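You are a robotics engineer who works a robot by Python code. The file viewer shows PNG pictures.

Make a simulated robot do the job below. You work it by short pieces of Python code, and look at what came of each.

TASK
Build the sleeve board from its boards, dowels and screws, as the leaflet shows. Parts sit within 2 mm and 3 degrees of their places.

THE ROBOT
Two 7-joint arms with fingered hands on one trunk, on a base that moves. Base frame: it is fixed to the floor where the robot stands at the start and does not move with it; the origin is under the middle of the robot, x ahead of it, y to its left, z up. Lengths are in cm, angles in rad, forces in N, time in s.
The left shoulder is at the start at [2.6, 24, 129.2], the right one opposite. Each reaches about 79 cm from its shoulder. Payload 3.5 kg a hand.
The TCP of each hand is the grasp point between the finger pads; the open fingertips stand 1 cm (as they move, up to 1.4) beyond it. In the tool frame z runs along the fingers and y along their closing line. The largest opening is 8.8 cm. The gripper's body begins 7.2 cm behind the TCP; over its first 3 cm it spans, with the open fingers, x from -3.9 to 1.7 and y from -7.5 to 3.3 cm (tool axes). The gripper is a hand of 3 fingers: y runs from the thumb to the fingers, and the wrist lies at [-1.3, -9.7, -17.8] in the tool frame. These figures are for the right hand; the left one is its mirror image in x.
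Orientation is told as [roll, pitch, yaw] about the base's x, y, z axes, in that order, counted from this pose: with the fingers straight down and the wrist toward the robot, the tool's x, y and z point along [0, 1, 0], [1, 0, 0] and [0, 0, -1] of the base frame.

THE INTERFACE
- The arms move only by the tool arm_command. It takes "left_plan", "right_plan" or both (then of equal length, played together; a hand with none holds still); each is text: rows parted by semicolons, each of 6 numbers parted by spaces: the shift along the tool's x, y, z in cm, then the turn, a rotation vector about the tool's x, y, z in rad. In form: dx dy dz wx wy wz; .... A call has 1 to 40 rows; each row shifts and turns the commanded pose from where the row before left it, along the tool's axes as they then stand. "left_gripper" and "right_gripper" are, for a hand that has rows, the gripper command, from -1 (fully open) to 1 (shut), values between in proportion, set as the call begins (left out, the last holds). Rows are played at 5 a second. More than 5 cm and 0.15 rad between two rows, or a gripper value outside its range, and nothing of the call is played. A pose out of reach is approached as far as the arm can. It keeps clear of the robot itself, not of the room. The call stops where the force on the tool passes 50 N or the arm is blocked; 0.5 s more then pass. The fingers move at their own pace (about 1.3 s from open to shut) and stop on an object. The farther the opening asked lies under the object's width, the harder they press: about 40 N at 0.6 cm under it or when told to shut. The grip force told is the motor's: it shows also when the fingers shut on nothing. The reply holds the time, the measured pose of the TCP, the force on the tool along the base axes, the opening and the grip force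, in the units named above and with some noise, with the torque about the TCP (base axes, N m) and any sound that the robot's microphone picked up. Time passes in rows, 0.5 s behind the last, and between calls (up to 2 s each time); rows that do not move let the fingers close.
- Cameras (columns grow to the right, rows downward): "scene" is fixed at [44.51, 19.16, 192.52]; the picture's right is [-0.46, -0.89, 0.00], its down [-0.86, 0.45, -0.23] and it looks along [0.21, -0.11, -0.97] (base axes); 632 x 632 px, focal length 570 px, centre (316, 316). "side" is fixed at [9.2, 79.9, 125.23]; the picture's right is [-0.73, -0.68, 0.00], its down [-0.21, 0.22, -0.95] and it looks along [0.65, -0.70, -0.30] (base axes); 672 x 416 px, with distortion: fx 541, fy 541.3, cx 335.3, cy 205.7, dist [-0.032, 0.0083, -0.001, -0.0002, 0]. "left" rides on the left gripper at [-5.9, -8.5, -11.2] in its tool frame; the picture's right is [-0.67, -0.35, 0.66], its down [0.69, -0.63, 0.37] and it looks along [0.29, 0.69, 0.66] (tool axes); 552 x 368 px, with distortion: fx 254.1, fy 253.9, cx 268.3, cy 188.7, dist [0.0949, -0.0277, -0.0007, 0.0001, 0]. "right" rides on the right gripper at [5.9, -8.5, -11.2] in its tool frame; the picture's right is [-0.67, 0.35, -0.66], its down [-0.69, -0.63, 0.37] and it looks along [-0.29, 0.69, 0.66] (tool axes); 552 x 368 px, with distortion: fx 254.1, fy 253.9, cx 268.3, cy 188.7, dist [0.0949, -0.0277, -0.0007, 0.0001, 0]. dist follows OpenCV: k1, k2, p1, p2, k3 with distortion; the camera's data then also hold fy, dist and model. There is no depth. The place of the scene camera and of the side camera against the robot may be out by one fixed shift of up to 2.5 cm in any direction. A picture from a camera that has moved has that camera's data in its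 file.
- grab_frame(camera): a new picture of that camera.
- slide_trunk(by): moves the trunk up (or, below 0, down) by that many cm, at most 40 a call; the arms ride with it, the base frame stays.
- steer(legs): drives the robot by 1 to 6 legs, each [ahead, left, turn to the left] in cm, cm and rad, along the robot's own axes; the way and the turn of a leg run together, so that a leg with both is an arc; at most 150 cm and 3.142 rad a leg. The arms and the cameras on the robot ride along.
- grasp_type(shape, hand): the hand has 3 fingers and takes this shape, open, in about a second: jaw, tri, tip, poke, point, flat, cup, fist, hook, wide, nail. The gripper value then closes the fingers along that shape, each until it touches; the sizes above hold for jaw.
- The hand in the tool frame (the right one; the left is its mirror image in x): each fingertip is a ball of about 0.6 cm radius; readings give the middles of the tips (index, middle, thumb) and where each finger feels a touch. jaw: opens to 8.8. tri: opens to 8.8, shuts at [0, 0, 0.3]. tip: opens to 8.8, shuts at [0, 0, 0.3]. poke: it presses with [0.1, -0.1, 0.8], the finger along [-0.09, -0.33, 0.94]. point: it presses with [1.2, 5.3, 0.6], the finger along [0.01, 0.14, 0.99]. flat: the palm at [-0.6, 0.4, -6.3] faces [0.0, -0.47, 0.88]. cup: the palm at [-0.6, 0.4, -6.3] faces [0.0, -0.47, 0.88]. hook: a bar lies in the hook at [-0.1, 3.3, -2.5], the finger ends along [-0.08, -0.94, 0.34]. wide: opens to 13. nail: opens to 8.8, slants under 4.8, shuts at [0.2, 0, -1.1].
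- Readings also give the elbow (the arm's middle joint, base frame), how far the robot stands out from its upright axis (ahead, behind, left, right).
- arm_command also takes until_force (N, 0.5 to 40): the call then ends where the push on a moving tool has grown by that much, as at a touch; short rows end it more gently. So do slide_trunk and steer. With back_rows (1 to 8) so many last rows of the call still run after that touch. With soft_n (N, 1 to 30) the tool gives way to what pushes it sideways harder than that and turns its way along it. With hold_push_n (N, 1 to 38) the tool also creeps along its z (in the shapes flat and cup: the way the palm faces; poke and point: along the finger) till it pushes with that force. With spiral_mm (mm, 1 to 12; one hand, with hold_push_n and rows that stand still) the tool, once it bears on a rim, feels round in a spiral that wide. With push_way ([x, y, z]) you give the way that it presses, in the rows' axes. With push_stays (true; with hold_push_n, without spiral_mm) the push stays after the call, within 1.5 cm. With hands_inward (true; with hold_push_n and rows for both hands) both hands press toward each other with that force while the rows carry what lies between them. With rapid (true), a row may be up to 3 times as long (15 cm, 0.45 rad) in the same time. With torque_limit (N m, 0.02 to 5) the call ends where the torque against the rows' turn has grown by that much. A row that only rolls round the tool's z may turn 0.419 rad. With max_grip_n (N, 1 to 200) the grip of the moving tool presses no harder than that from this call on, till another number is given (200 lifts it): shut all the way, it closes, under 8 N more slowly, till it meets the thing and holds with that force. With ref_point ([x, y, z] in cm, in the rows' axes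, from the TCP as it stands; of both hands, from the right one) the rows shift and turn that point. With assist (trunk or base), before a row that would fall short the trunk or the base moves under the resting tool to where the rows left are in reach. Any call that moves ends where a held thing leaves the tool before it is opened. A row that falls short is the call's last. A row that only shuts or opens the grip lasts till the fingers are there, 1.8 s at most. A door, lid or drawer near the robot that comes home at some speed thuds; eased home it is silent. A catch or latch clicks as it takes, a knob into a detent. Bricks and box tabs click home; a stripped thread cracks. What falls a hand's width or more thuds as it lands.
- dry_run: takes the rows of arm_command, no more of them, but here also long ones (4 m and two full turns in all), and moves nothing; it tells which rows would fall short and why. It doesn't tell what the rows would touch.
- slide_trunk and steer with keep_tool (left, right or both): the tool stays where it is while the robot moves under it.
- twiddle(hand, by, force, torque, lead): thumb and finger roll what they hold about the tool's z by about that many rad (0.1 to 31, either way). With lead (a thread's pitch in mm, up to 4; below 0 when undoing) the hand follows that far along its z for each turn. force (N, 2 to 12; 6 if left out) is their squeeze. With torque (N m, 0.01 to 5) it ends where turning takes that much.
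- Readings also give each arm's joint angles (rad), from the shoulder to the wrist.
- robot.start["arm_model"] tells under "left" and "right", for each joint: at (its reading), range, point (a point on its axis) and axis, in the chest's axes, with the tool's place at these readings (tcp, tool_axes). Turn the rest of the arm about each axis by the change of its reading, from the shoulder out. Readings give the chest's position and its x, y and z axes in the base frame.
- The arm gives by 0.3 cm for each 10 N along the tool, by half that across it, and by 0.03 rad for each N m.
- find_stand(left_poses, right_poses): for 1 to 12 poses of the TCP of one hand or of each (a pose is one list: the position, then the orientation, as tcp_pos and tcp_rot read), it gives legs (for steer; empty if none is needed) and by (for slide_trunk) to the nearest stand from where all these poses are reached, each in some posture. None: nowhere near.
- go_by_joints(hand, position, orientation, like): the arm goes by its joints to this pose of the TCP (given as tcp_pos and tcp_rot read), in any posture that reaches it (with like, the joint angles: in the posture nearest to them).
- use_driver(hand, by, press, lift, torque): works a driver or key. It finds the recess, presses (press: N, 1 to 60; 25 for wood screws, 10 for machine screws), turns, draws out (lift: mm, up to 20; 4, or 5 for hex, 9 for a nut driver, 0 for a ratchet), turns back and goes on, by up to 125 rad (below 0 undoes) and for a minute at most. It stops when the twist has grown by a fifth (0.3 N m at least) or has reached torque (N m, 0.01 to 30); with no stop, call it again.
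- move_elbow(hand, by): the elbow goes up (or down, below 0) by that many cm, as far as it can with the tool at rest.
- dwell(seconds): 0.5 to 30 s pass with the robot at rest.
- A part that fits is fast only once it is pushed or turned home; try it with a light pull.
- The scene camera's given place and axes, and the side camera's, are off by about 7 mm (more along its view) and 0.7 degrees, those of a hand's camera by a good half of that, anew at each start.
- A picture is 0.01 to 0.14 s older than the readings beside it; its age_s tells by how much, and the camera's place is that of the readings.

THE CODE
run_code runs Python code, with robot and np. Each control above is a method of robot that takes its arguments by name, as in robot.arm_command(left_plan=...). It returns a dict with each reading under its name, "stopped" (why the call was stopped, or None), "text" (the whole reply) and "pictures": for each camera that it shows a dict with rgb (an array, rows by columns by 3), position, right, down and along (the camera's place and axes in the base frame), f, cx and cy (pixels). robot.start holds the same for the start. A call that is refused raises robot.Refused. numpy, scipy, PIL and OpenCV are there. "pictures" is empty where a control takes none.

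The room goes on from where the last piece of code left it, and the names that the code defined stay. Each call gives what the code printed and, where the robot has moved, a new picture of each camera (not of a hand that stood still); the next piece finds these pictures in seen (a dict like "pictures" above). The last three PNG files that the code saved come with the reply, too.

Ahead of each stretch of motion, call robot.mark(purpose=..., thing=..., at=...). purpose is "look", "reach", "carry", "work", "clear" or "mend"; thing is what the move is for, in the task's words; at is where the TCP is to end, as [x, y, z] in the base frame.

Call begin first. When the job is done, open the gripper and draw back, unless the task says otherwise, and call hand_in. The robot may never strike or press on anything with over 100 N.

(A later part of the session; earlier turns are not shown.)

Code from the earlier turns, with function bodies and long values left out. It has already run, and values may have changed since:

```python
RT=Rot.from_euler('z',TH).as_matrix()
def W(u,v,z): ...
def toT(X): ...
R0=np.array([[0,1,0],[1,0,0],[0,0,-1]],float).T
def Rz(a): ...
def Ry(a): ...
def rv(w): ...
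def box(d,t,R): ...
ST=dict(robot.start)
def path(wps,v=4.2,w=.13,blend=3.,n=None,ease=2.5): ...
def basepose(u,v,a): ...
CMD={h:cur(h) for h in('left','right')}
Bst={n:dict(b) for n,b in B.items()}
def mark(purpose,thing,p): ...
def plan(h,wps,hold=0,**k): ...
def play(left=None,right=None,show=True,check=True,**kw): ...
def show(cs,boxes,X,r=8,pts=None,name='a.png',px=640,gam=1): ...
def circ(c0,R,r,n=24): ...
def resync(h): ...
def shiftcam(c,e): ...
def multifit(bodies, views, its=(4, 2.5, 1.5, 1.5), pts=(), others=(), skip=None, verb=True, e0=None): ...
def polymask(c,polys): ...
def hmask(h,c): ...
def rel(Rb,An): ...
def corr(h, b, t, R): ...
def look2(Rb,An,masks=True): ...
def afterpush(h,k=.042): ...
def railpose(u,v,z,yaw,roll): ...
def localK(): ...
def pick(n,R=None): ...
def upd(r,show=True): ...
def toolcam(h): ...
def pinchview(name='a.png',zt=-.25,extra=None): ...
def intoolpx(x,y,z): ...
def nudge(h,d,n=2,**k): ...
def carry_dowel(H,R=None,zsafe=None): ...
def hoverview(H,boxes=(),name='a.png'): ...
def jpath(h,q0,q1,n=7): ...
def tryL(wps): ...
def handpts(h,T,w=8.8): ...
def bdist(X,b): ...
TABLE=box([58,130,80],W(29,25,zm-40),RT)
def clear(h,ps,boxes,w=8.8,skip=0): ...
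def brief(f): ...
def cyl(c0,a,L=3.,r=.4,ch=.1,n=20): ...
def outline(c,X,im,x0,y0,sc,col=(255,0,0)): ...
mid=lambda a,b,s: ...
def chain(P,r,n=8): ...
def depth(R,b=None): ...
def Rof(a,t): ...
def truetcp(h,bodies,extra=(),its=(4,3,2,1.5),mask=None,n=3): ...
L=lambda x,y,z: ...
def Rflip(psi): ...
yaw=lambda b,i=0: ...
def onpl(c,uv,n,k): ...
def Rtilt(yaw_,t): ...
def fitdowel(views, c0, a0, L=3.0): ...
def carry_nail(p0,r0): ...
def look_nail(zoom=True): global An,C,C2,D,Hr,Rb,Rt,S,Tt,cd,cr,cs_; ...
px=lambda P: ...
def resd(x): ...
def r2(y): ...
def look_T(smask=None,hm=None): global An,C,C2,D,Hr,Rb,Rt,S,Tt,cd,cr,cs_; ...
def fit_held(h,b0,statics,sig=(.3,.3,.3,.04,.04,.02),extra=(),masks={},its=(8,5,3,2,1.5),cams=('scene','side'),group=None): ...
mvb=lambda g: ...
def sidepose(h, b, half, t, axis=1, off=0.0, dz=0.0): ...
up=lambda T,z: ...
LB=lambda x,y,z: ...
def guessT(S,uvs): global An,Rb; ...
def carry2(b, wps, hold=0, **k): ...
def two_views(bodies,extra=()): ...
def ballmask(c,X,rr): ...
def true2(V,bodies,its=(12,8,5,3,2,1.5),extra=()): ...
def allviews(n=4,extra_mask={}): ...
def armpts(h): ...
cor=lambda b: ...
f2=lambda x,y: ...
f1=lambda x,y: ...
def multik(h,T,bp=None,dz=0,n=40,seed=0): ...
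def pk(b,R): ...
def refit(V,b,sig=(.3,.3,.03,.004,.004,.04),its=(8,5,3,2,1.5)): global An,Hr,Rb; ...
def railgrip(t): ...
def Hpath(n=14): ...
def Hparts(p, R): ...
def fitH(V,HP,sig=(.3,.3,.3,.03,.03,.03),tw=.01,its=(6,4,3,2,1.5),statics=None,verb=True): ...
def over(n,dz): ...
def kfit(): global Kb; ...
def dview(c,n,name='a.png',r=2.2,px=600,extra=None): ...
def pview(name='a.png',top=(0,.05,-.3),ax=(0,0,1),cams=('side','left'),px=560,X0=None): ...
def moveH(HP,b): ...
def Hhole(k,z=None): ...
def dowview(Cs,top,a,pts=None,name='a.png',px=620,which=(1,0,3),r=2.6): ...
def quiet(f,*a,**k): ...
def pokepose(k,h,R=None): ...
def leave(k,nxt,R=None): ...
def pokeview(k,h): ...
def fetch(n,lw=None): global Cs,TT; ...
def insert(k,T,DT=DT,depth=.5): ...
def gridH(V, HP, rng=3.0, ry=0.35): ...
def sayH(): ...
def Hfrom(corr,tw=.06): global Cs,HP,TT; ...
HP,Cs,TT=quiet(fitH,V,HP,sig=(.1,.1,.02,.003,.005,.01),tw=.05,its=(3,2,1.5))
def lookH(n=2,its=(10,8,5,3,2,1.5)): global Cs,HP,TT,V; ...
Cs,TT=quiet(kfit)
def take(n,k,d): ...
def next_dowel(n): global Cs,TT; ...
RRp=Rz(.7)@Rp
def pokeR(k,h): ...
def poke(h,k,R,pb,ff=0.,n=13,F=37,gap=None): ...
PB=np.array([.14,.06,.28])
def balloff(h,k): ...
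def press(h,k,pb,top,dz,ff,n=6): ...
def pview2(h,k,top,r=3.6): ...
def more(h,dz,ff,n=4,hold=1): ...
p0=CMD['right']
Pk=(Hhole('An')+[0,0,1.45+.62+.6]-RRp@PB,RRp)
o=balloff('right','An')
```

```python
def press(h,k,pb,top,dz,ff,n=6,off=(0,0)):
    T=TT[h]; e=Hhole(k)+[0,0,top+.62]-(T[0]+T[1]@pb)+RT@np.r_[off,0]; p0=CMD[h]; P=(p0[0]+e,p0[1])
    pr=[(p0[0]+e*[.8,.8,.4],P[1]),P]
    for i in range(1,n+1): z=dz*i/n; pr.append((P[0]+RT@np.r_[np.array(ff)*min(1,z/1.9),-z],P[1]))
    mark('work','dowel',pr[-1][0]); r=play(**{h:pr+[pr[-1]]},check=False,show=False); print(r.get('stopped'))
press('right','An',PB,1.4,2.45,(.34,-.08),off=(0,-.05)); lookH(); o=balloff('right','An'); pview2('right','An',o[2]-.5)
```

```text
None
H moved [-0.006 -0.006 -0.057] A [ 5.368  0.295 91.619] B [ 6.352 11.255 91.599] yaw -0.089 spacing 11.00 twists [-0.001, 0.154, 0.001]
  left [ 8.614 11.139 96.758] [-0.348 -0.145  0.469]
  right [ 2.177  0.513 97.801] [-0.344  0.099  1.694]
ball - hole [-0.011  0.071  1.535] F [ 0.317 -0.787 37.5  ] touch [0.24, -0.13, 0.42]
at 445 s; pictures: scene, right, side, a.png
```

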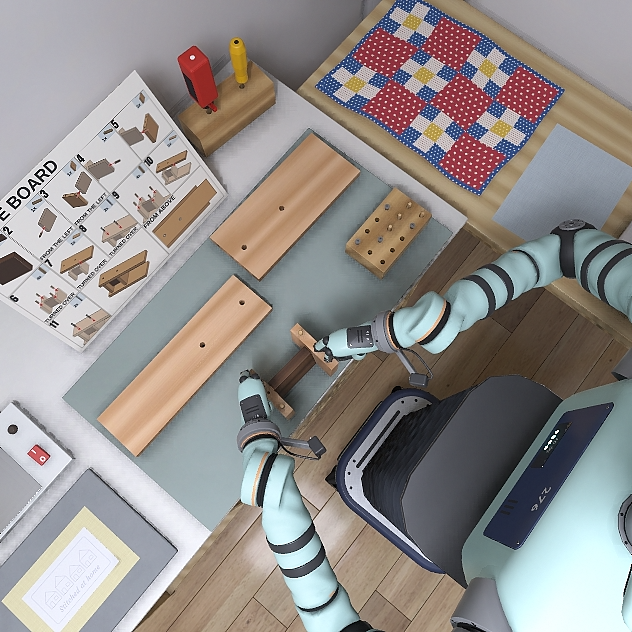

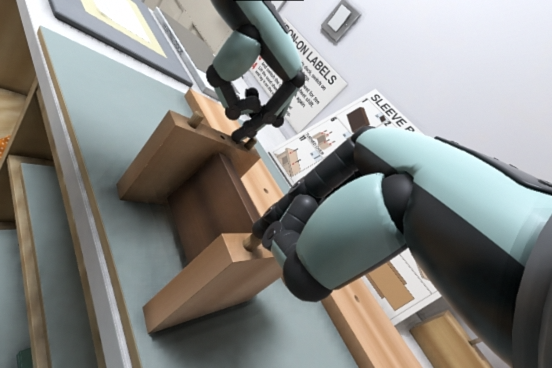

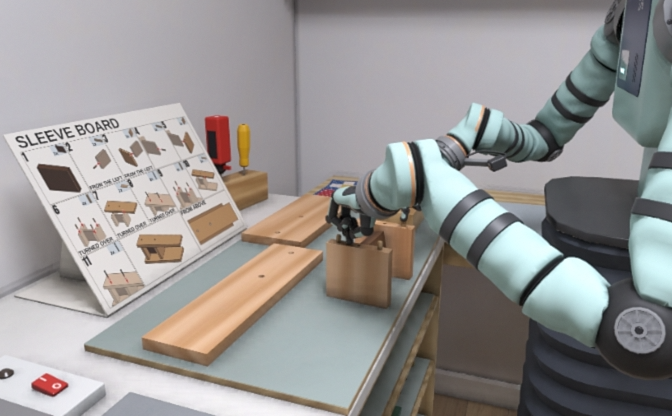

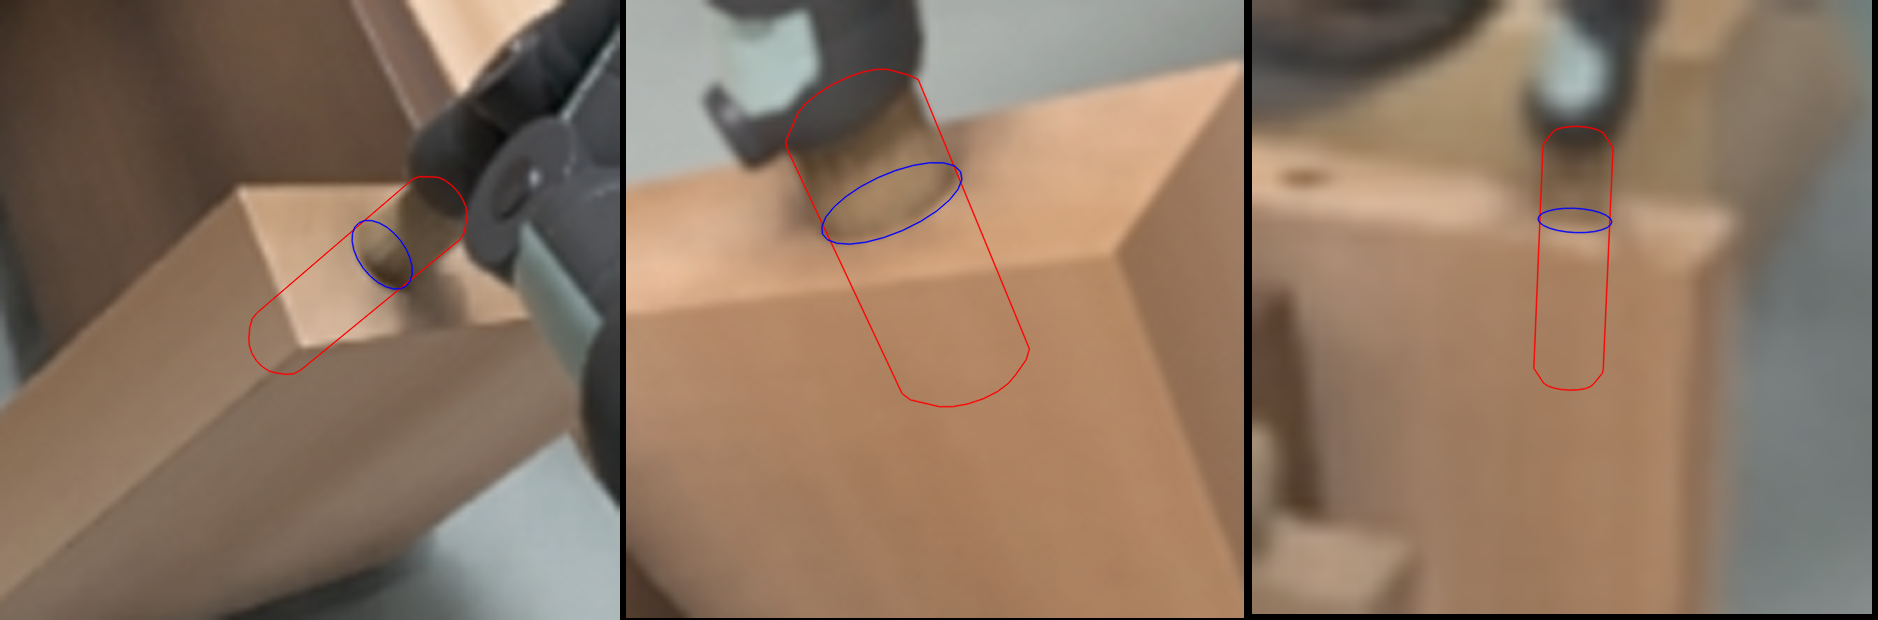

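```python
print([(np.round((b['t']-HP[1]['t'])@HP[1]['R'],2)).tolist() for b in HP])
FB=Bst['F']; print(toT(FB['t']),FB['d'],yaw(FB))
def padpose(h,b,th,half=None,tip=(-.2,4.95,.27),dz=.1,ya=0.):
    s=1 if h=='left' else -1; n=b['R'][:,1]*s; up_=b['R'][:,2]; half=b['d'][1]/2 if half is None else half
    n2=rv(up_*(-s*ya))@n
    z=-n2*np.sin(th)-up_*np.cos(th); y=n2*np.cos(th)-up_*np.sin(th); R=np.c_[np.cross(y,z),y,z]
    t=np.array(tip,float)*[-s,1,1]
    return b['t']+n*(half+.6)+up_*dz-R@t,R
Fp=box(FB['d'],W(8.5,-1.75,98.4),RT@Rz(-.035))
for th in(.6,.9):
  for bp,dz in(((-30,-19,0),-10),((-30,-10,0),-10)):
    print('th',th,'base',bp,dz)
    for nm,b in(('pick',FB),('place',Fp)):
        for h in('left','right'):
            print(nm,h,end=''); o=multik(h,padpose(h,b,th),basepose(*bp),dz,n=12)
            if not o: print('  none')
```

```text
[[-0.01, -0.0, -5.49], [0.0, 0.0, 0.0], [-0.05, -0.05, 5.51]]
[ 28.521 -19.297  88.013] [13.    30.     1.799] -0.03704769315206784
th 0.6 base (-30, -19, 0) -10
pick left   [ 1.11  0.05  0.03  0.78  2.42  2.29 -2.2 ] elbow [  0.   1. 107.] wrist [ 28.  -6. 111.]
   [ 1.42  0.46 -1.4   0.79 -2.1   1.68 -1.51] elbow [  3.   8. 117.] wrist [ 28.  -6. 111.]
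   [ 1.13 -0.06  0.33  0.78  0.62 -2.28  2.48] elbow [ -0.  -2. 107.] wrist [ 28.  -6. 111.]
   [ 1.16  0.27 -0.56  0.78  1.48 -2.13  2.74] elbow [  2.   6. 110.] wrist [ 28.  -6. 111.]
pick right   [ 1.05  0.14 -0.14  0.9   2.54  2.38 -2.12] elbow [ -0. -41. 106.] wrist [ 27. -33. 111.]
   [ 1.43  0.54 -1.46  0.92 -2.03  1.65 -1.37] elbow [  3. -47. 117.] wrist [ 27. -33. 111.]
   [ 1.08  0.26 -0.4   0.9   1.42 -2.28  2.87] elbow [  1. -44. 107.] wrist [ 27. -33. 111.]
place left   [ 1.05  1.42 -0.95  2.04 -2.18  1.95 -1.38] elbow [-13.  32. 122.] wrist [  8.  12. 122.]
   [ 1.25  1.48 -1.2   2.05  2.21 -1.79  2.95] elbow [-13.  32. 125.] wrist [  8.  12. 122.]
   [ 0.72  1.19 -0.45  2.03  2.39 -2.47 -2.94] elbow [-12.  31. 113.] wrist [  8.  12. 122.]
place right   [ 1.71  0.49 -1.43  1.71 -1.96  1.76 -0.54] elbow [  3. -44. 126.] wrist [  7. -15. 122.]
   [ 2.34  0.33 -2.18  1.7   2.75 -0.97  3.  ] elbow [ -4. -34. 140.] wrist [  7. -15. 122.]
   [ 1.61  0.47 -1.32  1.71  2.25 -1.91 -2.51] elbow [  3. -44. 123.] wrist [  7. -15. 122.]
th 0.6 base (-30, -10, 0) -10
pick left   [ 1.34 -0.12  0.25  0.38  2.39  1.98 -1.93] elbow [  1.   4. 113.] wrist [ 28.  -6. 111.]
   [ 1.5   0.12 -1.44  0.39 -2.04  1.69 -1.57] elbow [  2.   7. 116.] wrist [ 28.  -6. 111.]
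   [ 1.35 -0.13  0.35  0.38  0.45 -1.98  2.5 ] elbow [  1.   4. 113.] wrist [ 28.  -6. 111.]
   [ 1.36  0.02 -0.53  0.38  1.31 -1.92  2.63] elbow [  2.   6. 114.] wrist [ 28.  -6. 111.]
pick right   [ 1.35  0.73 -1.41  0.99 -2.06  1.65 -1.5 ] elbow [  1. -44. 117.] wrist [ 27. -33. 111.]
   [ 0.97  0.28 -0.08  0.97  2.54  2.42 -2.29] elbow [ -1. -37. 105.] wrist [ 27. -33. 111.]
   [ 1.07  0.56 -0.68  0.98  1.68 -2.11  2.75] elbow [ -0. -43. 110.] wrist [ 27. -33. 111.]
   [ 1.71  0.63 -2.25  0.98 -1.15  1.2  -1.49] elbow [  3. -40. 125.] wrist [ 27. -33. 111.]
place left   [ 1.27  1.21 -1.12  2.08 -2.18  1.95 -1.11] elbow [ -7.  37. 122.] wrist [  8.  12. 122.]
   [ 1.91  1.23 -1.93  2.08  2.2  -1.38  3.  ] elbow [ -7.  33. 133.] wrist [  8.  12. 122.]
   [ 1.09  1.14 -0.89  2.07  2.29 -2.18 -2.85] elbow [ -7.  36. 118.] wrist [  8.  12. 122.]
place right   [ 1.6   0.77 -1.39  1.94 -2.03  1.8  -0.62] elbow [  1. -43. 125.] wrist [  7. -15. 122.]
   [ 2.33  0.57 -2.27  1.93  2.56 -0.9   2.97] elbow [ -4. -33. 142.] wrist [  7. -15. 122.]
   [ 1.6   0.77 -1.38  1.94  2.24 -1.81 -2.63] elbow [  2. -43. 125.] wrist [  7. -15. 122.]
th 0.9 base (-30, -19, 0) -10
pick left   [ 1.06  0.07  0.28  0.84  2.5   2.3  -2.34] elbow [ -0.   3. 106.] wrist [ 28.   1. 111.]
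   [ 1.27  0.57 -1.14  0.85 -2.01  1.62 -1.63] elbow [  2.  12. 114.] wrist [ 28.   1. 111.]
   [ 1.04  0.17  0.04  0.83  1.27 -2.24  2.55] elbow [  0.   5. 106.] wrist [ 28.   1. 111.]
pick right   [ 1.53  0.69 -1.79  1.    2.51 -1.23  2.37] elbow [  2. -51. 121.] wrist [ 27. -40. 111.]
   [ 1.27  0.67 -1.21  1.   -1.94  1.55 -1.47] elbow [  1. -53. 115.] wrist [ 27. -40. 111.]
   [ 0.98  0.08  0.25  0.98  2.46  2.4  -2.33] elbow [ -1. -41. 104.] wrist [ 27. -40. 111.]
   [ 1.7   0.6  -2.22  0.99 -0.8   1.06 -1.58] elbow [  3. -48. 125.] wrist [ 27. -40. 111.]
place left   [ 0.7   1.44 -0.56  1.93 -1.95  1.84 -1.55] elbow [-16.  33. 118.] wrist [  8.  19. 121.]
   [ 0.74  1.47 -0.62  1.94  2.36 -1.79  2.73] elbow [-17.  33. 119.] wrist [  8.  19. 121.]
   [ 0.5   1.02 -0.06  1.92  2.56 -2.62 -3.  ] elbow [-14.  30. 107.] wrist [  8.  19. 121.]
place right   [ 1.49  0.68 -1.25  1.9  -2.01  1.57 -0.48] elbow [  2. -51. 121.] wrist [  7. -22. 121.]
   [ 2.22  0.59 -2.11  1.9   2.49 -0.68  2.95] elbow [ -2. -43. 139.] wrist [  7. -22. 121.]
   [ 1.58  0.7  -1.37  1.9   2.07 -1.44 -2.75] elbow [  2. -51. 124.] wrist [  7. -22. 121.]
th 0.9 base (-30, -10, 0) -10
pick left   [ 1.17 -0.1   0.37  0.69  2.46  2.13 -2.14] elbow [  0.   6. 108.] wrist [ 28.   1. 111.]
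   [ 1.36  0.36 -1.19  0.7  -1.99  1.58 -1.53] elbow [  3.  15. 115.] wrist [ 28.   1. 111.]
   [ 1.16 -0.04  0.21  0.69  0.94 -2.11  2.51] elbow [  0.   8. 108.] wrist [ 28.   1. 111.]
pick right   [ 1.44  0.84 -1.71  0.97  2.51 -1.32  2.23] elbow [  0. -47. 120.] wrist [ 27. -40. 111.]
   [ 1.21  0.81 -1.16  0.96 -1.92  1.6  -1.68] elbow [ -1. -48. 115.] wrist [ 27. -40. 111.]
   [ 0.95  0.24  0.28  0.95  2.5   2.44 -2.49] elbow [ -1. -37. 104.] wrist [ 27. -40. 111.]
   [ 1.62  0.77 -2.15  0.96 -0.9   1.16 -1.75] elbow [  1. -44. 124.] wrist [ 27. -40. 111.]
place left   [ 0.91  1.28 -0.73  2.04 -2.02  1.83 -1.25] elbow [-11.  40. 117.] wrist [  8.  19. 121.]
   [ 1.14  1.39 -1.05  2.05  2.27 -1.59  2.91] elbow [-11.  40. 122.] wrist [  8.  19. 121.]
   [ 0.68  0.98 -0.33  2.03  2.4  -2.37 -2.92] elbow [-10.  37. 108.] wrist [  8.  19. 121.]
place right   [ 1.34  0.94 -1.15  2.06 -2.01  1.62 -0.64] elbow [ -1. -50. 120.] wrist [  7. -22. 121.]
   [ 2.13  0.9  -2.11  2.06  2.31 -0.77  2.95] elbow [ -4. -43. 138.] wrist [  7. -22. 121.]
   [ 1.5   0.99 -1.34  2.06  2.1  -1.44 -2.9 ] elbow [ -2. -50. 124.] wrist [  7. -22. 121.]
at 445 s; pictures: none, as the robot has not moved
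```

```python
def railpose(h_=1.2):
    b=HP[1]; z=b['R'][:,1]; y=b['R'][:,0]; R=np.c_[np.cross(y,z),y,z]; return b['t']-z*h_-R@[0,0,.27],R
def Hside(h,gap,t=.45,dz=0.):
    b=HP[2] if h=='left' else HP[0]; c=box([10,1.8,9],b['t'],RT@Rz(yaw(b))); return sidepose(h,c,.9+gap,t,dz=dz)
r0=CMD['right']; Pg=railpose(); Pa=(Pg[0]-Pg[1][:,2]*8.5,Pg[1])
l0=CMD['left']; PL=Hside('left',1.2); PLa=(PL[0]+RT@[0,4,9],PL[1])
pr=path([r0,(r0[0]+RT@[-.35,0,5],r0[1]),Pa],v=2.5,blend=1.5); pl=[l0]*2+path([l0,(l0[0]+RT@[-.2,.3,4],l0[1]),PLa],v=3,blend=1.5)
print(len(pl),len(pr)); mark('mend','rail',Pg[0])
r=play(left=pl,right=pr,show=False); print(r.get('stopped'))
upd(robot.grasp_type(shape='tip',hand='right'),False); upd(robot.grasp_type(shape='tip',hand='left'),False)
lookH(); show([Cs[0],Cs[1],Cs[3]],HP,HP[1]['t'],r=9,px=620,name='c.png')
```

```text
11 12
None
H moved [-0.022  0.199  0.057] A [ 5.288  0.533 91.695] B [ 6.375 11.408 91.615] yaw -0.100 spacing 10.93 twists [-0.007, 0.13, -0.001]
  left [  6.909  18.27  100.692] [ 0.255  0.229 -0.159]
  right [  7.558   5.966 101.339] [ 0.148  0.278 -0.089]
at 451 s; pictures: scene, right, left, side, c.png
```

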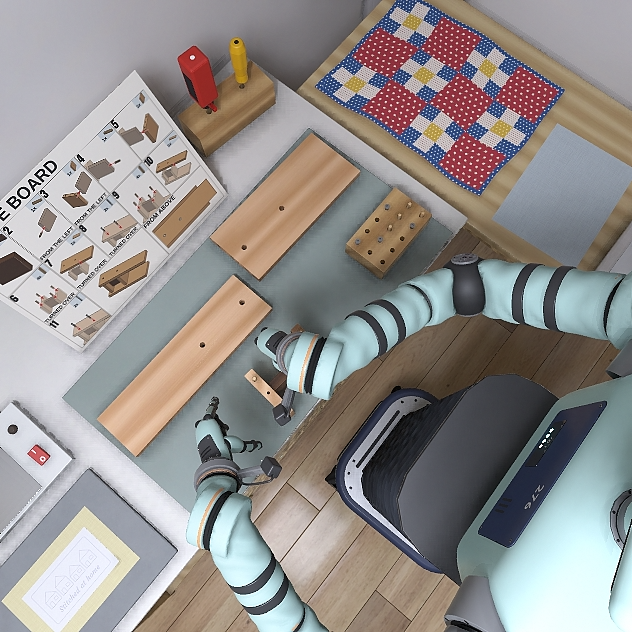

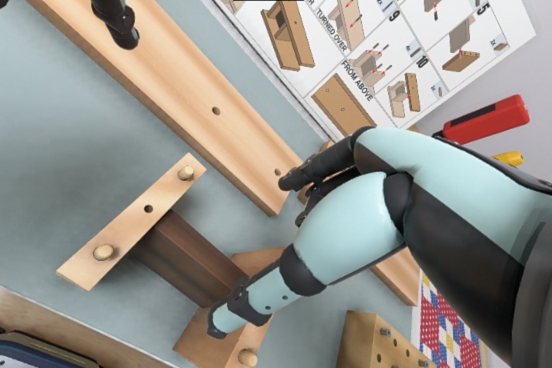

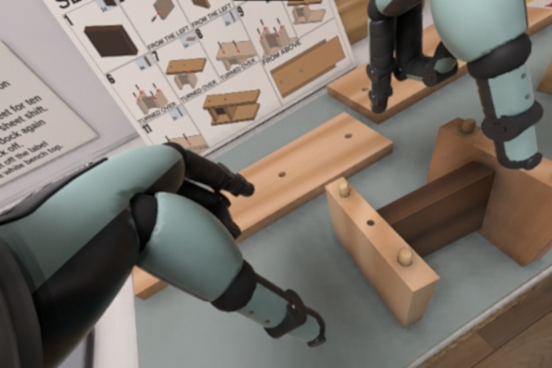

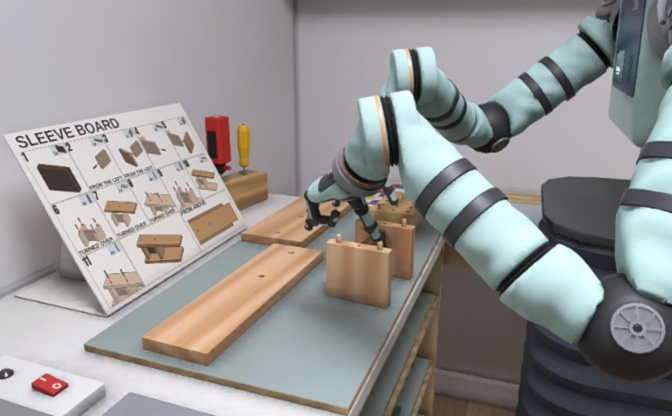

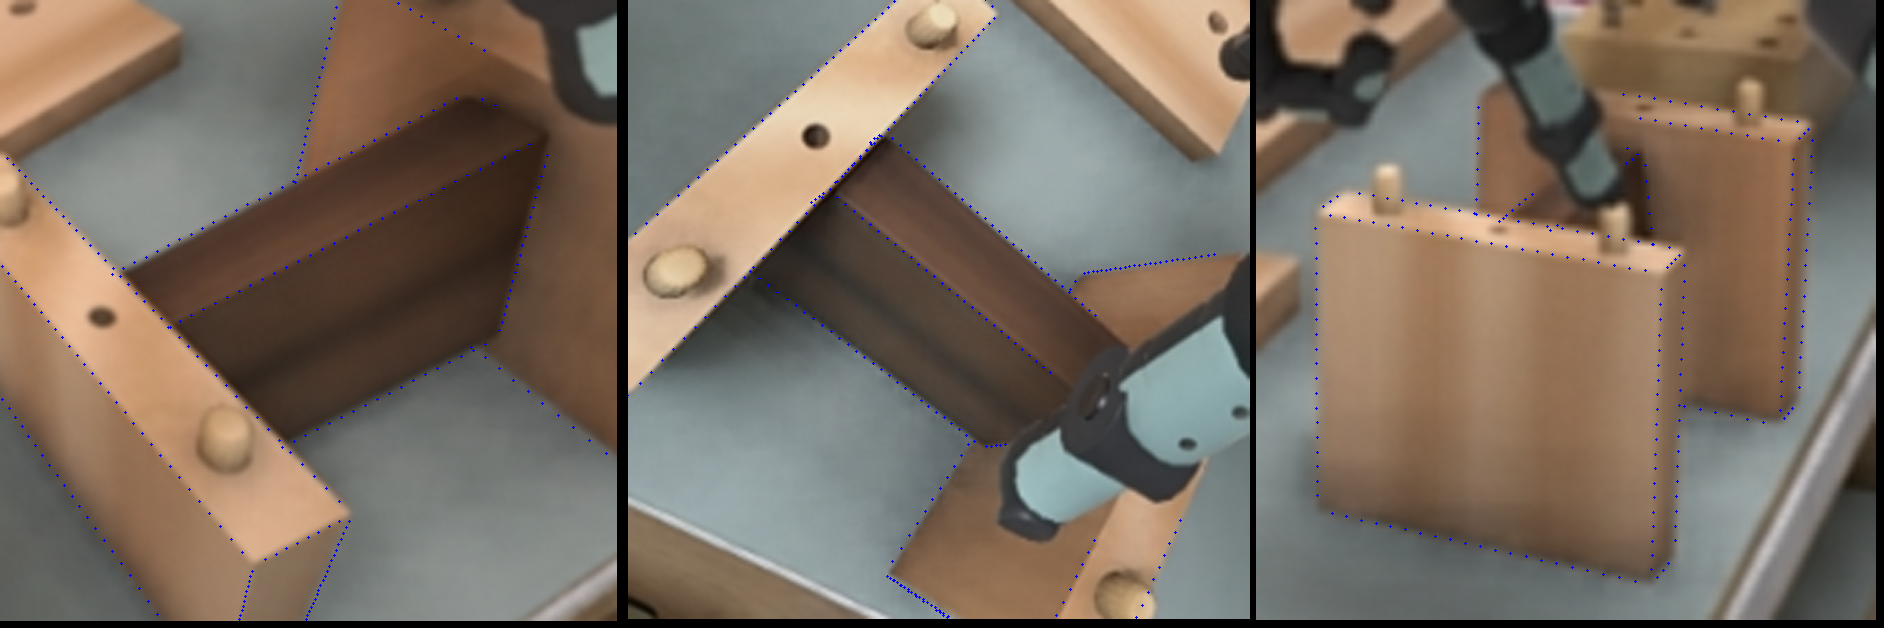

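```python
for h in TT: CMD[h]=(CMD[h][0]+.85*(TT[h][0]-CMD[h][0]),CMD[h][1])
Pg=railpose(); mark('mend','rail',Pg[0])
r=play(right=plan('right',[Pg],v=1.8),right_gripper=.2,show=False)
r=play(right=[Pg]*3,right_gripper=1,max_grip_n=36,check=False,show=False)
def twist(a,push,n=5,du=0.):
    p0=CMD['right']; c=HP[1]['t']; ax=HP[1]['R'][:,2]; pr=[up(p0,-push*.5),up(p0,-push)] if push else []
    for i in range(1,n+1): M=rv(ax*a*i/n); pr.append((c+M@(p0[0]-c)-[0,0,push]+RT@[du*i/n,0,0],M@p0[1]))
    return play(right=pr+[pr[-1]],check=False)
r=twist(-.15,.7,du=.05); lookH(); show([Cs[0],Cs[1],Cs[3]],HP,HP[1]['t'],r=9,px=620,name='c.png')
```

```text
L [  6.583  18.271 100.88 ] dcmd [-0.287  0.035  0.164] [-0.001  0.004 -0.008] F [ 0.3 -0.6 -0.1] M [0.01 0.02 0.  ] w 8.22 0.1
R [ 5.527  5.843 92.96 ] dcmd [-0.354 -0.13   0.557] [ 0.002 -0.003 -0.001] F [-1.8  0.7 13.6] M [-0.01  0.1   0.03] w 1.08 35.9
  > right_touch: [[0.08, 1.31, 0.3], -, [-0.01, -0.43, 0.11]]
  > right joints allow a turn about the tool's z of: [0.524, -1.396]
H moved [-0.014  0.102 -0.059] A [ 5.259  0.603 91.667] B [ 6.375 11.456 91.612] yaw -0.100 spacing 10.91 twists [0.002, 0.133, -0.001]
  left [  6.804  18.223 100.664] [-0.066 -0.013 -0.052]
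  right [ 5.622  5.797 92.928] [-0.259 -0.176  0.525]
at 458 s; pictures: scene, right, side, c.png
```

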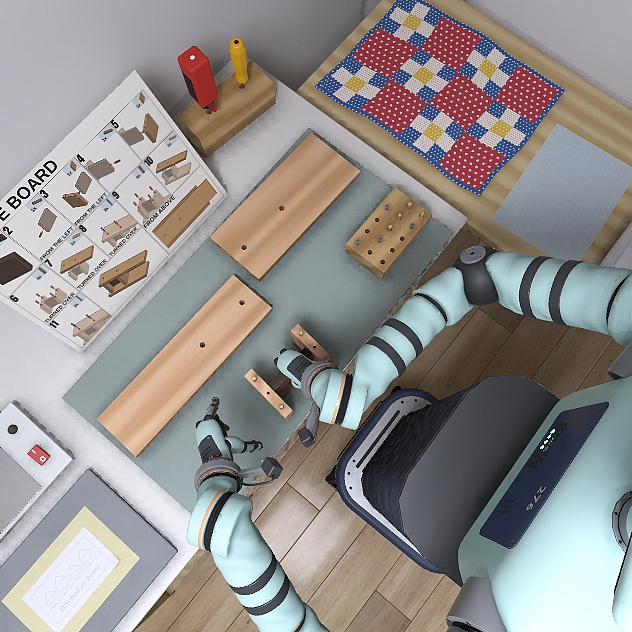

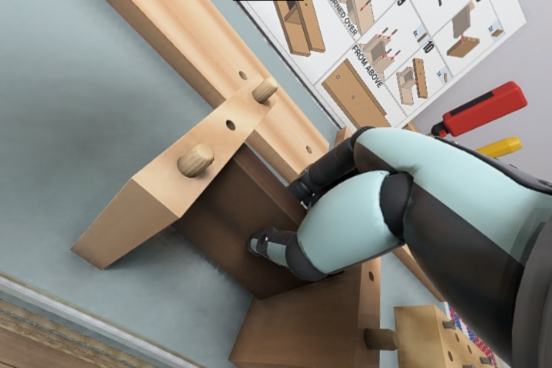

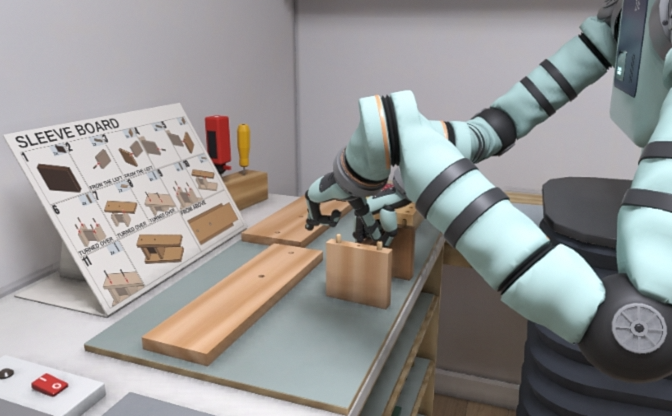

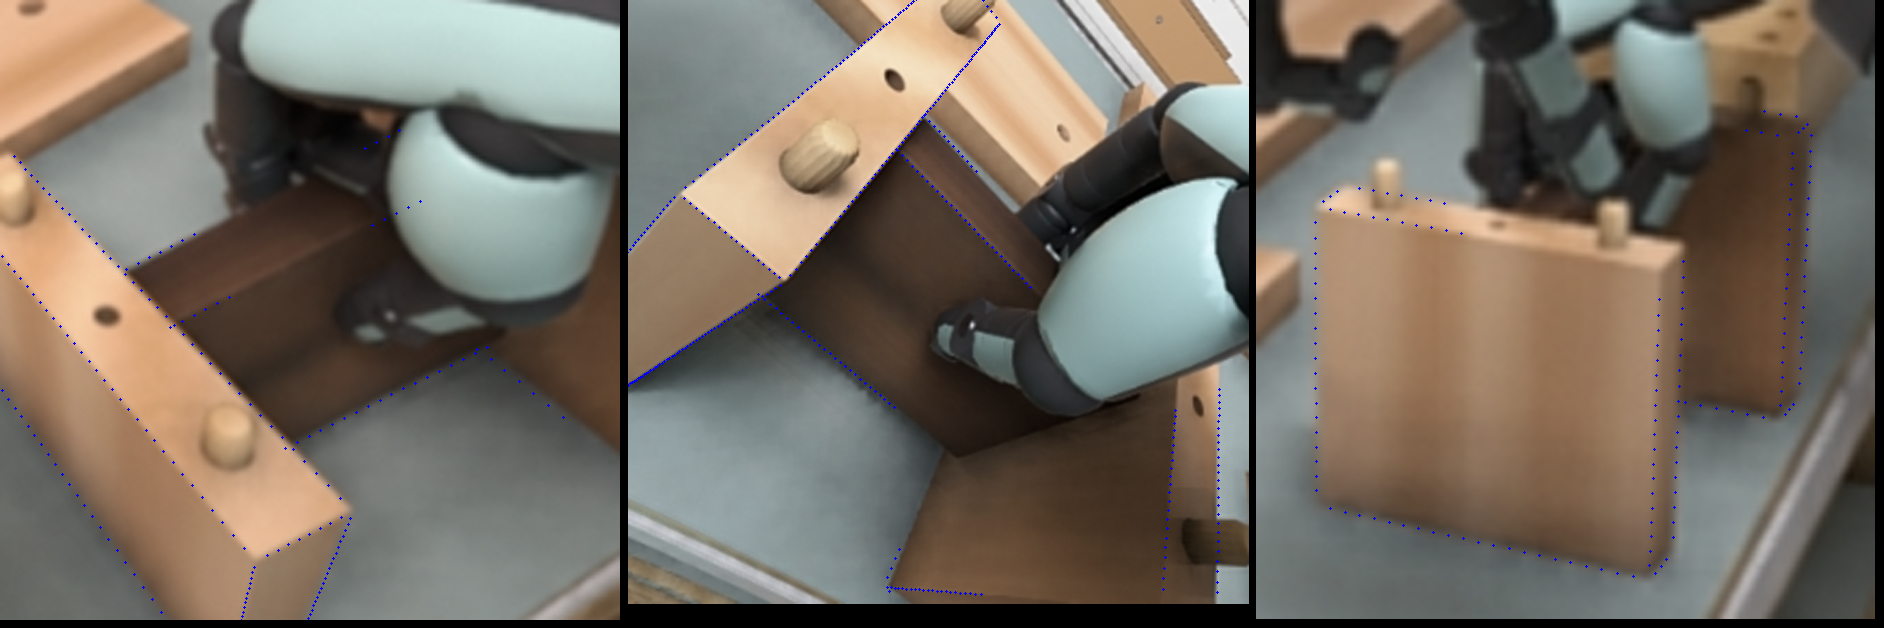

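```python
p0=CMD['right']; p0=(p0[0],p0[1]); IDX=np.array([0,4.8,.22])
b=HP[1]; topc=b['t']+b['R']@[-.3,-3.5,0]; Ri=RT@Rz(-.1)@Ry(-.35)@R0; print((Ri.T@RT).round(2))
Pi=(topc+[0,0,.6]-Ri@IDX,Ri)
pr=[up(p0,.55)]*2+path([up(p0,.55),(p0[0]+RT@[0,0,4.2],mid(p0[1],Ri,.3)),up(Pi,1.5),up(Pi,.5)],v=1.8,blend=1)
clear('right',pr[4:],dict(A=HP[0],rail=HP[1],B=HP[2],table=TABLE),w=8.4)
mark('mend','rail',Pi[0]); r=play(right=pr,right_gripper=-1,show=False); print(r.get('stopped'),ST['right_fingertips'])
lookH(); T=TT['right']; b=HP[1]; print('index in rail frame',(T[0]+T[1]@np.array(ST['right_fingertips'][0])-b['t'])@b['R']); show([Cs[0],Cs[1],Cs[3]],HP,HP[1]['t'],r=9,px=620,name='c.png')
```

```text
[[ 0.1   1.    0.  ]
 [ 0.93 -0.09  0.34]
 [ 0.34 -0.03 -0.94]]
right {'A': (3.0, 'row', 0, 'pt', 1), 'rail': (0.4, 'row', 5, 'pt', 0), 'B': (3.4, 'row', 5, 'pt', 0), 'table': (5.8, 'row', 5, 'pt', 2)}
None [[0.16, 4.61, 0.3], [-0.74, -0.41, -3.98], [0.03, -5.03, 0.07]]
H moved [-0.023 -0.067  0.027] A [ 5.246  0.567 91.642] B [ 6.366 11.459 91.634] yaw -0.105 spacing 10.95 twists [0.0, 0.132, -0.001]
  left [  6.855  18.274 100.734] [-0.016  0.038  0.018]
  right [ 1.213  6.335 94.856] [-0.234 -0.169  0.112]
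index in rail frame [-0.782 -4.485  0.025]
at 461 s; pictures: scene, right, side, c.png
```

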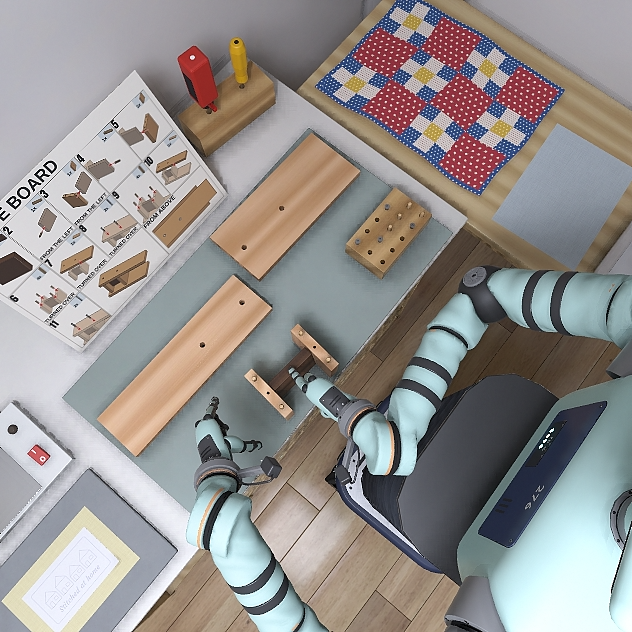

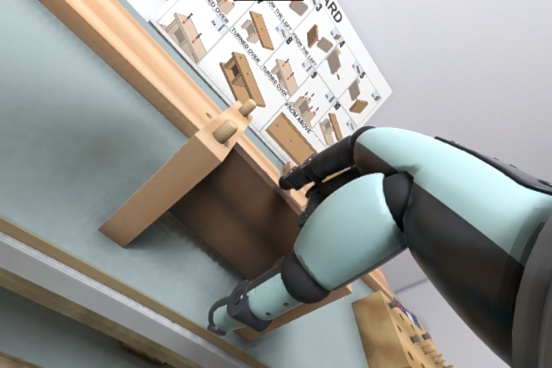

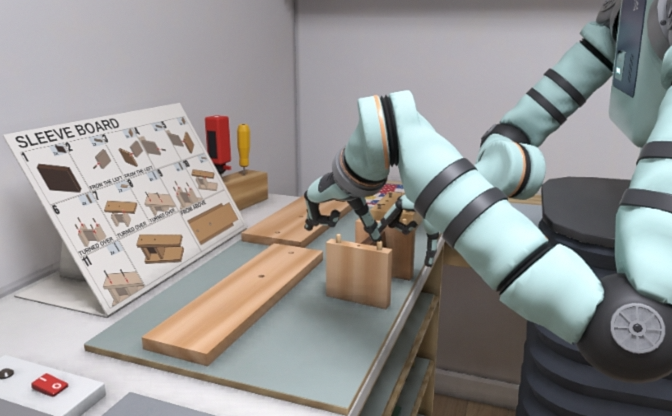

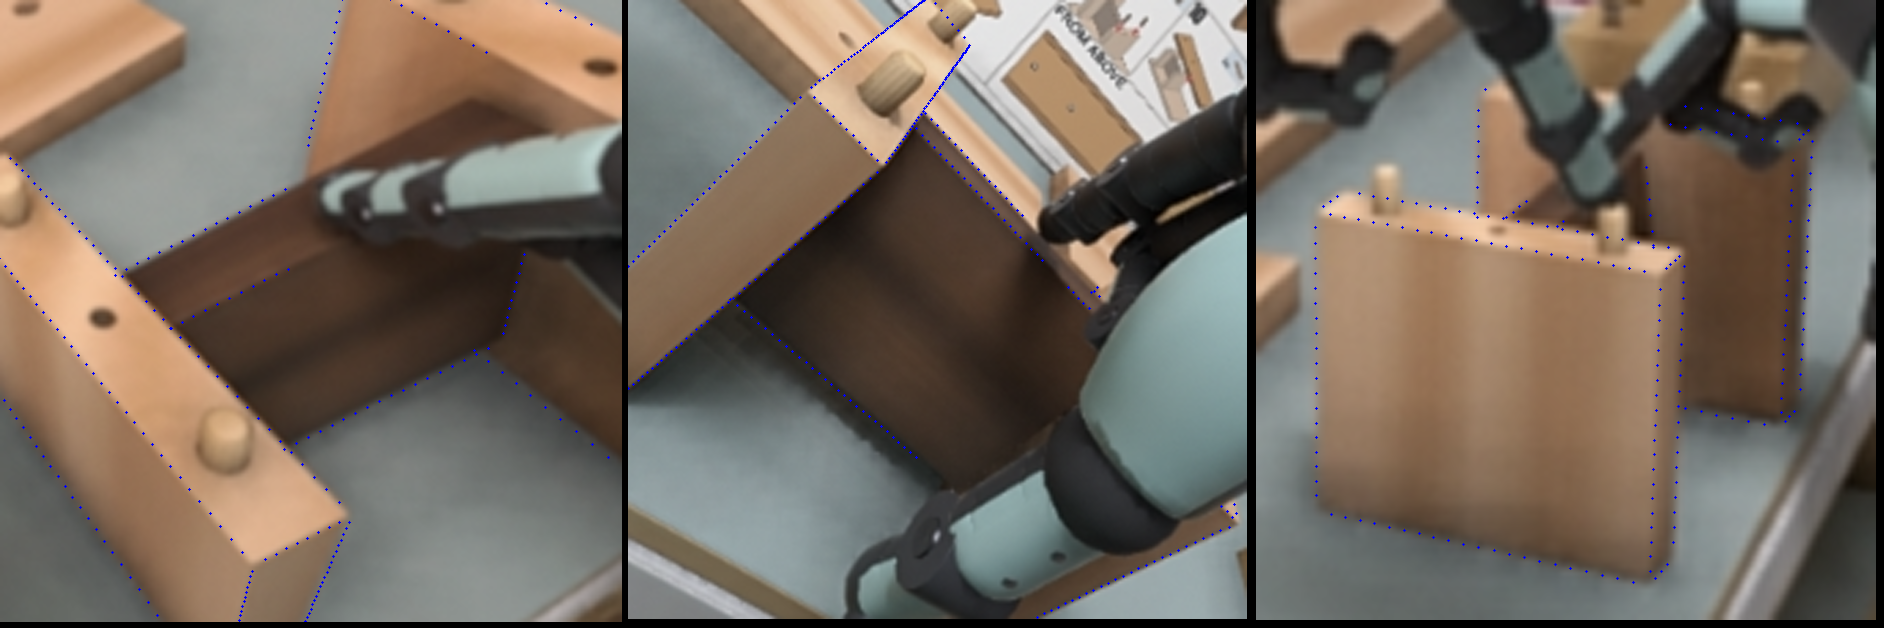

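```python
p0=CMD['right']; f=lambda u,z:(p0[0]+RT@[u,-.1*u,z],p0[1])
pr=[f(.45,-.05),f(.6,-.4),f(.6,-.9),f(.55,-1.4),f(.4,-1.75),f(.15,-1.75),f(-.1,-1.75),f(-.35,-1.75),f(-.35,-1.75)]
r=play(right=pr,check=False); print(ST['right_fingertips'][0])
lookH(); T=TT['right']; b=HP[1]; print('index in rail frame',(T[0]+T[1]@np.array(ST['right_fingertips'][0])-b['t'])@b['R']); show([Cs[0],Cs[1],Cs[3]],HP,HP[1]['t'],r=9,px=620,name='c.png')
```

```text
L [  6.712  18.14  101.01 ] dcmd [-0.158 -0.096  0.294] [-0.     0.006 -0.008] F [-0.1  1.  -0.2] M [ 0.03 -0.01  0.01] w 8.22 0.1
R [ 1.041  6.283 93.46 ] dcmd [-0.055 -0.255  0.466] [-0.003 -0.015 -0.001] F [4.5 0.1 9.7] M [-0.04 -0.36  0.03] w 8.11 0.1
  > right_touch: [[0.0, 5.33, 0.25], -, -]
  > right joints allow a turn about the tool's z of: [0.349, -2.618]
[0.05, 5.53, -0.05]
H moved [-0.081 -0.13  -0.015] A [ 5.245  0.41  91.628] B [ 6.212 11.403 91.621] yaw -0.088 spacing 11.04 twists [-0.002, 0.112, -0.002]
  left [  6.807  18.197 100.74 ] [-0.064 -0.039  0.024]
  right [ 1.1    6.287 93.471] [ 0.003 -0.251  0.477]
index in rail frame [ 0.043 -3.945  0.001]
at 465 s; pictures: scene, right, side, c.png
```

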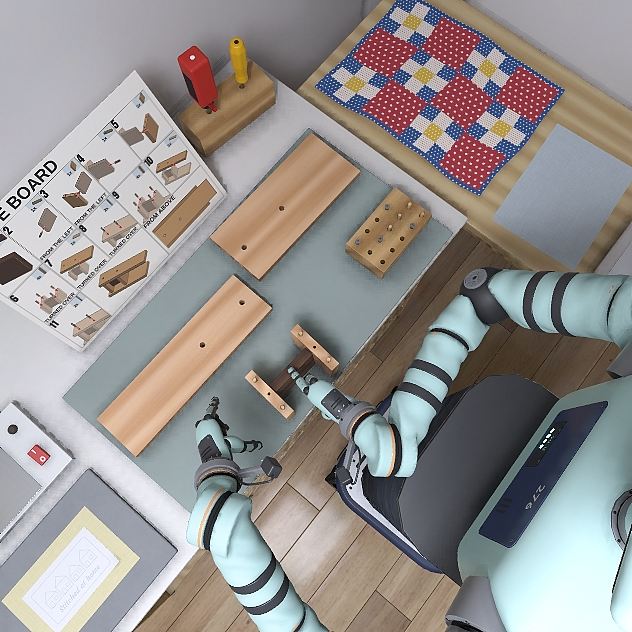

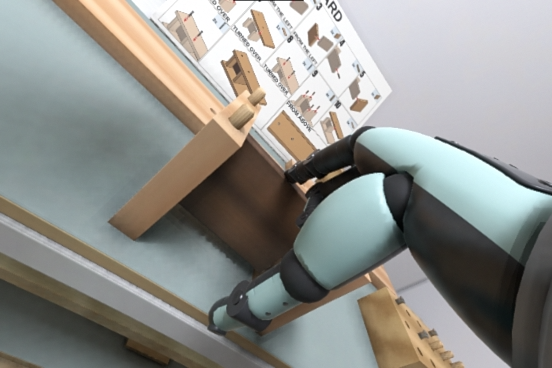

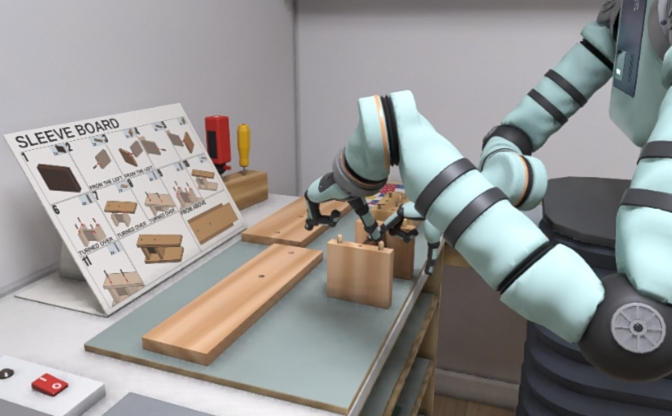

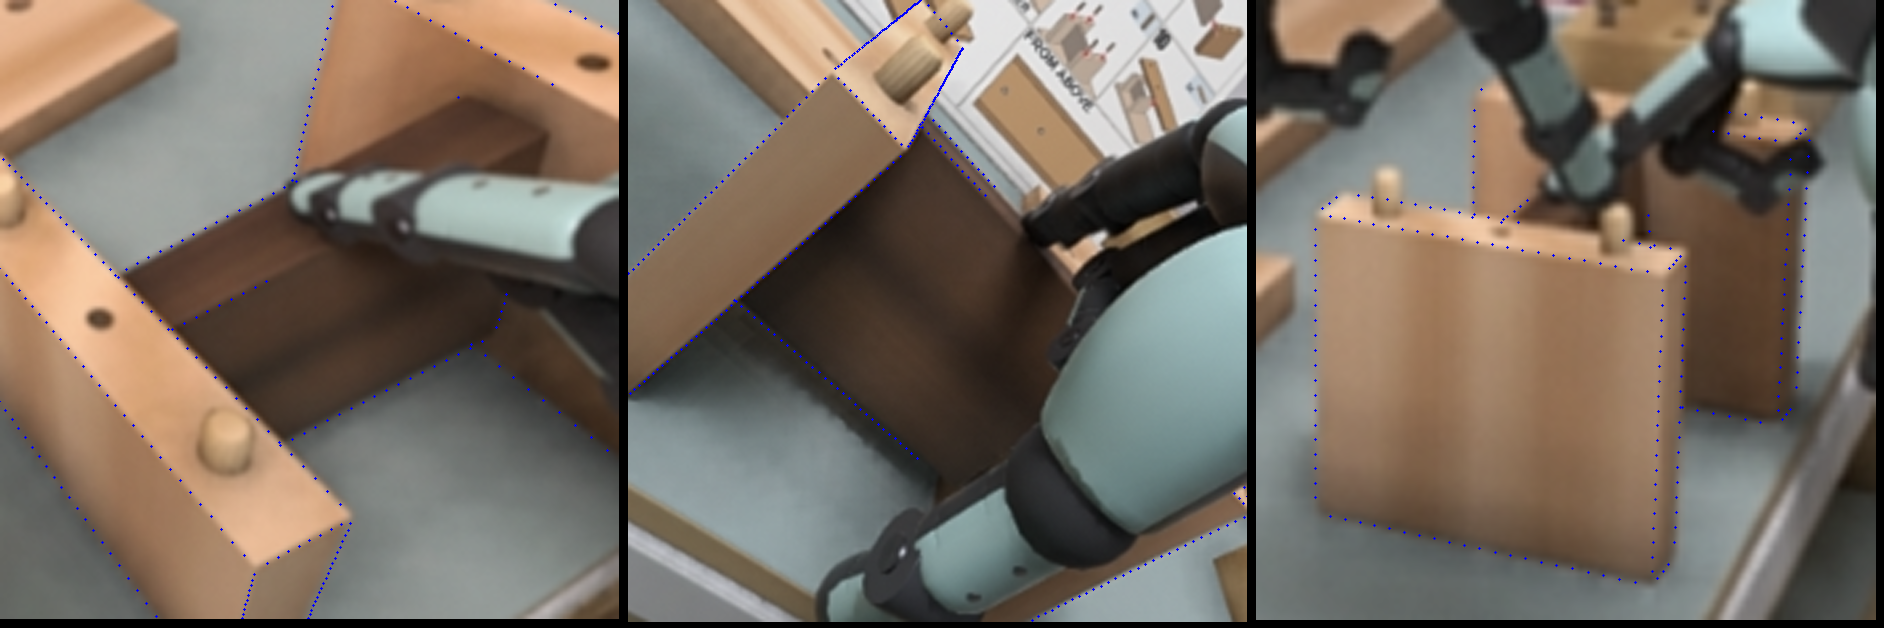

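```python
p0=CMD['right']; f=lambda u,z:(p0[0]+RT@[u,-.1*u,z],p0[1])
pr=[f(-.15,-.4),f(-.35,-.8),f(-.6,-1.05),f(-.85,-1.1),f(-.85,-1.1)]
r=play(right=pr,check=False); print(ST['right_fingertips'][0])
lookH(); T=TT['right']; b=HP[1]; print('index in rail frame',(T[0]+T[1]@np.array(ST['right_fingertips'][0])-b['t'])@b['R']); show([Cs[0],Cs[1],Cs[3]],HP,HP[1]['t'],r=9,px=620,name='c.png')
```

```text
L [  6.489  18.278 100.84 ] dcmd [-0.382  0.042  0.124] [-0.001  0.004 -0.008] F [ 0.1  1.2 -0.6] M [-0.02  0.01 -0.01] w 8.22 0.1
R [-0.021  6.442 92.91 ] dcmd [-0.268 -0.182  1.016] [-0.002 -0.042  0.001] F [ 2.   0.1 20.5] M [-0.13 -1.05  0.06] w 8.11 0.0
  > right_touch: [[0.02, 5.85, -0.13], -, -]
  > right joints allow a turn about the tool's z of: [0.349, -2.793]
[0.08, 6.02, -0.23]
H moved [-0.043 -0.015  0.022] A [ 5.222  0.407 91.627] B [ 6.15  11.349 91.589] yaw -0.083 spacing 10.98 twists [-0.002, 0.105, -0.001]
  left [  6.764  18.093 100.703] [-0.107 -0.143 -0.013]
  right [ 0.142  6.58  92.841] [-0.105 -0.043  0.947]
index in rail frame [-0.514 -3.713  0.243]
at 469 s; pictures: scene, right, side, c.png
```

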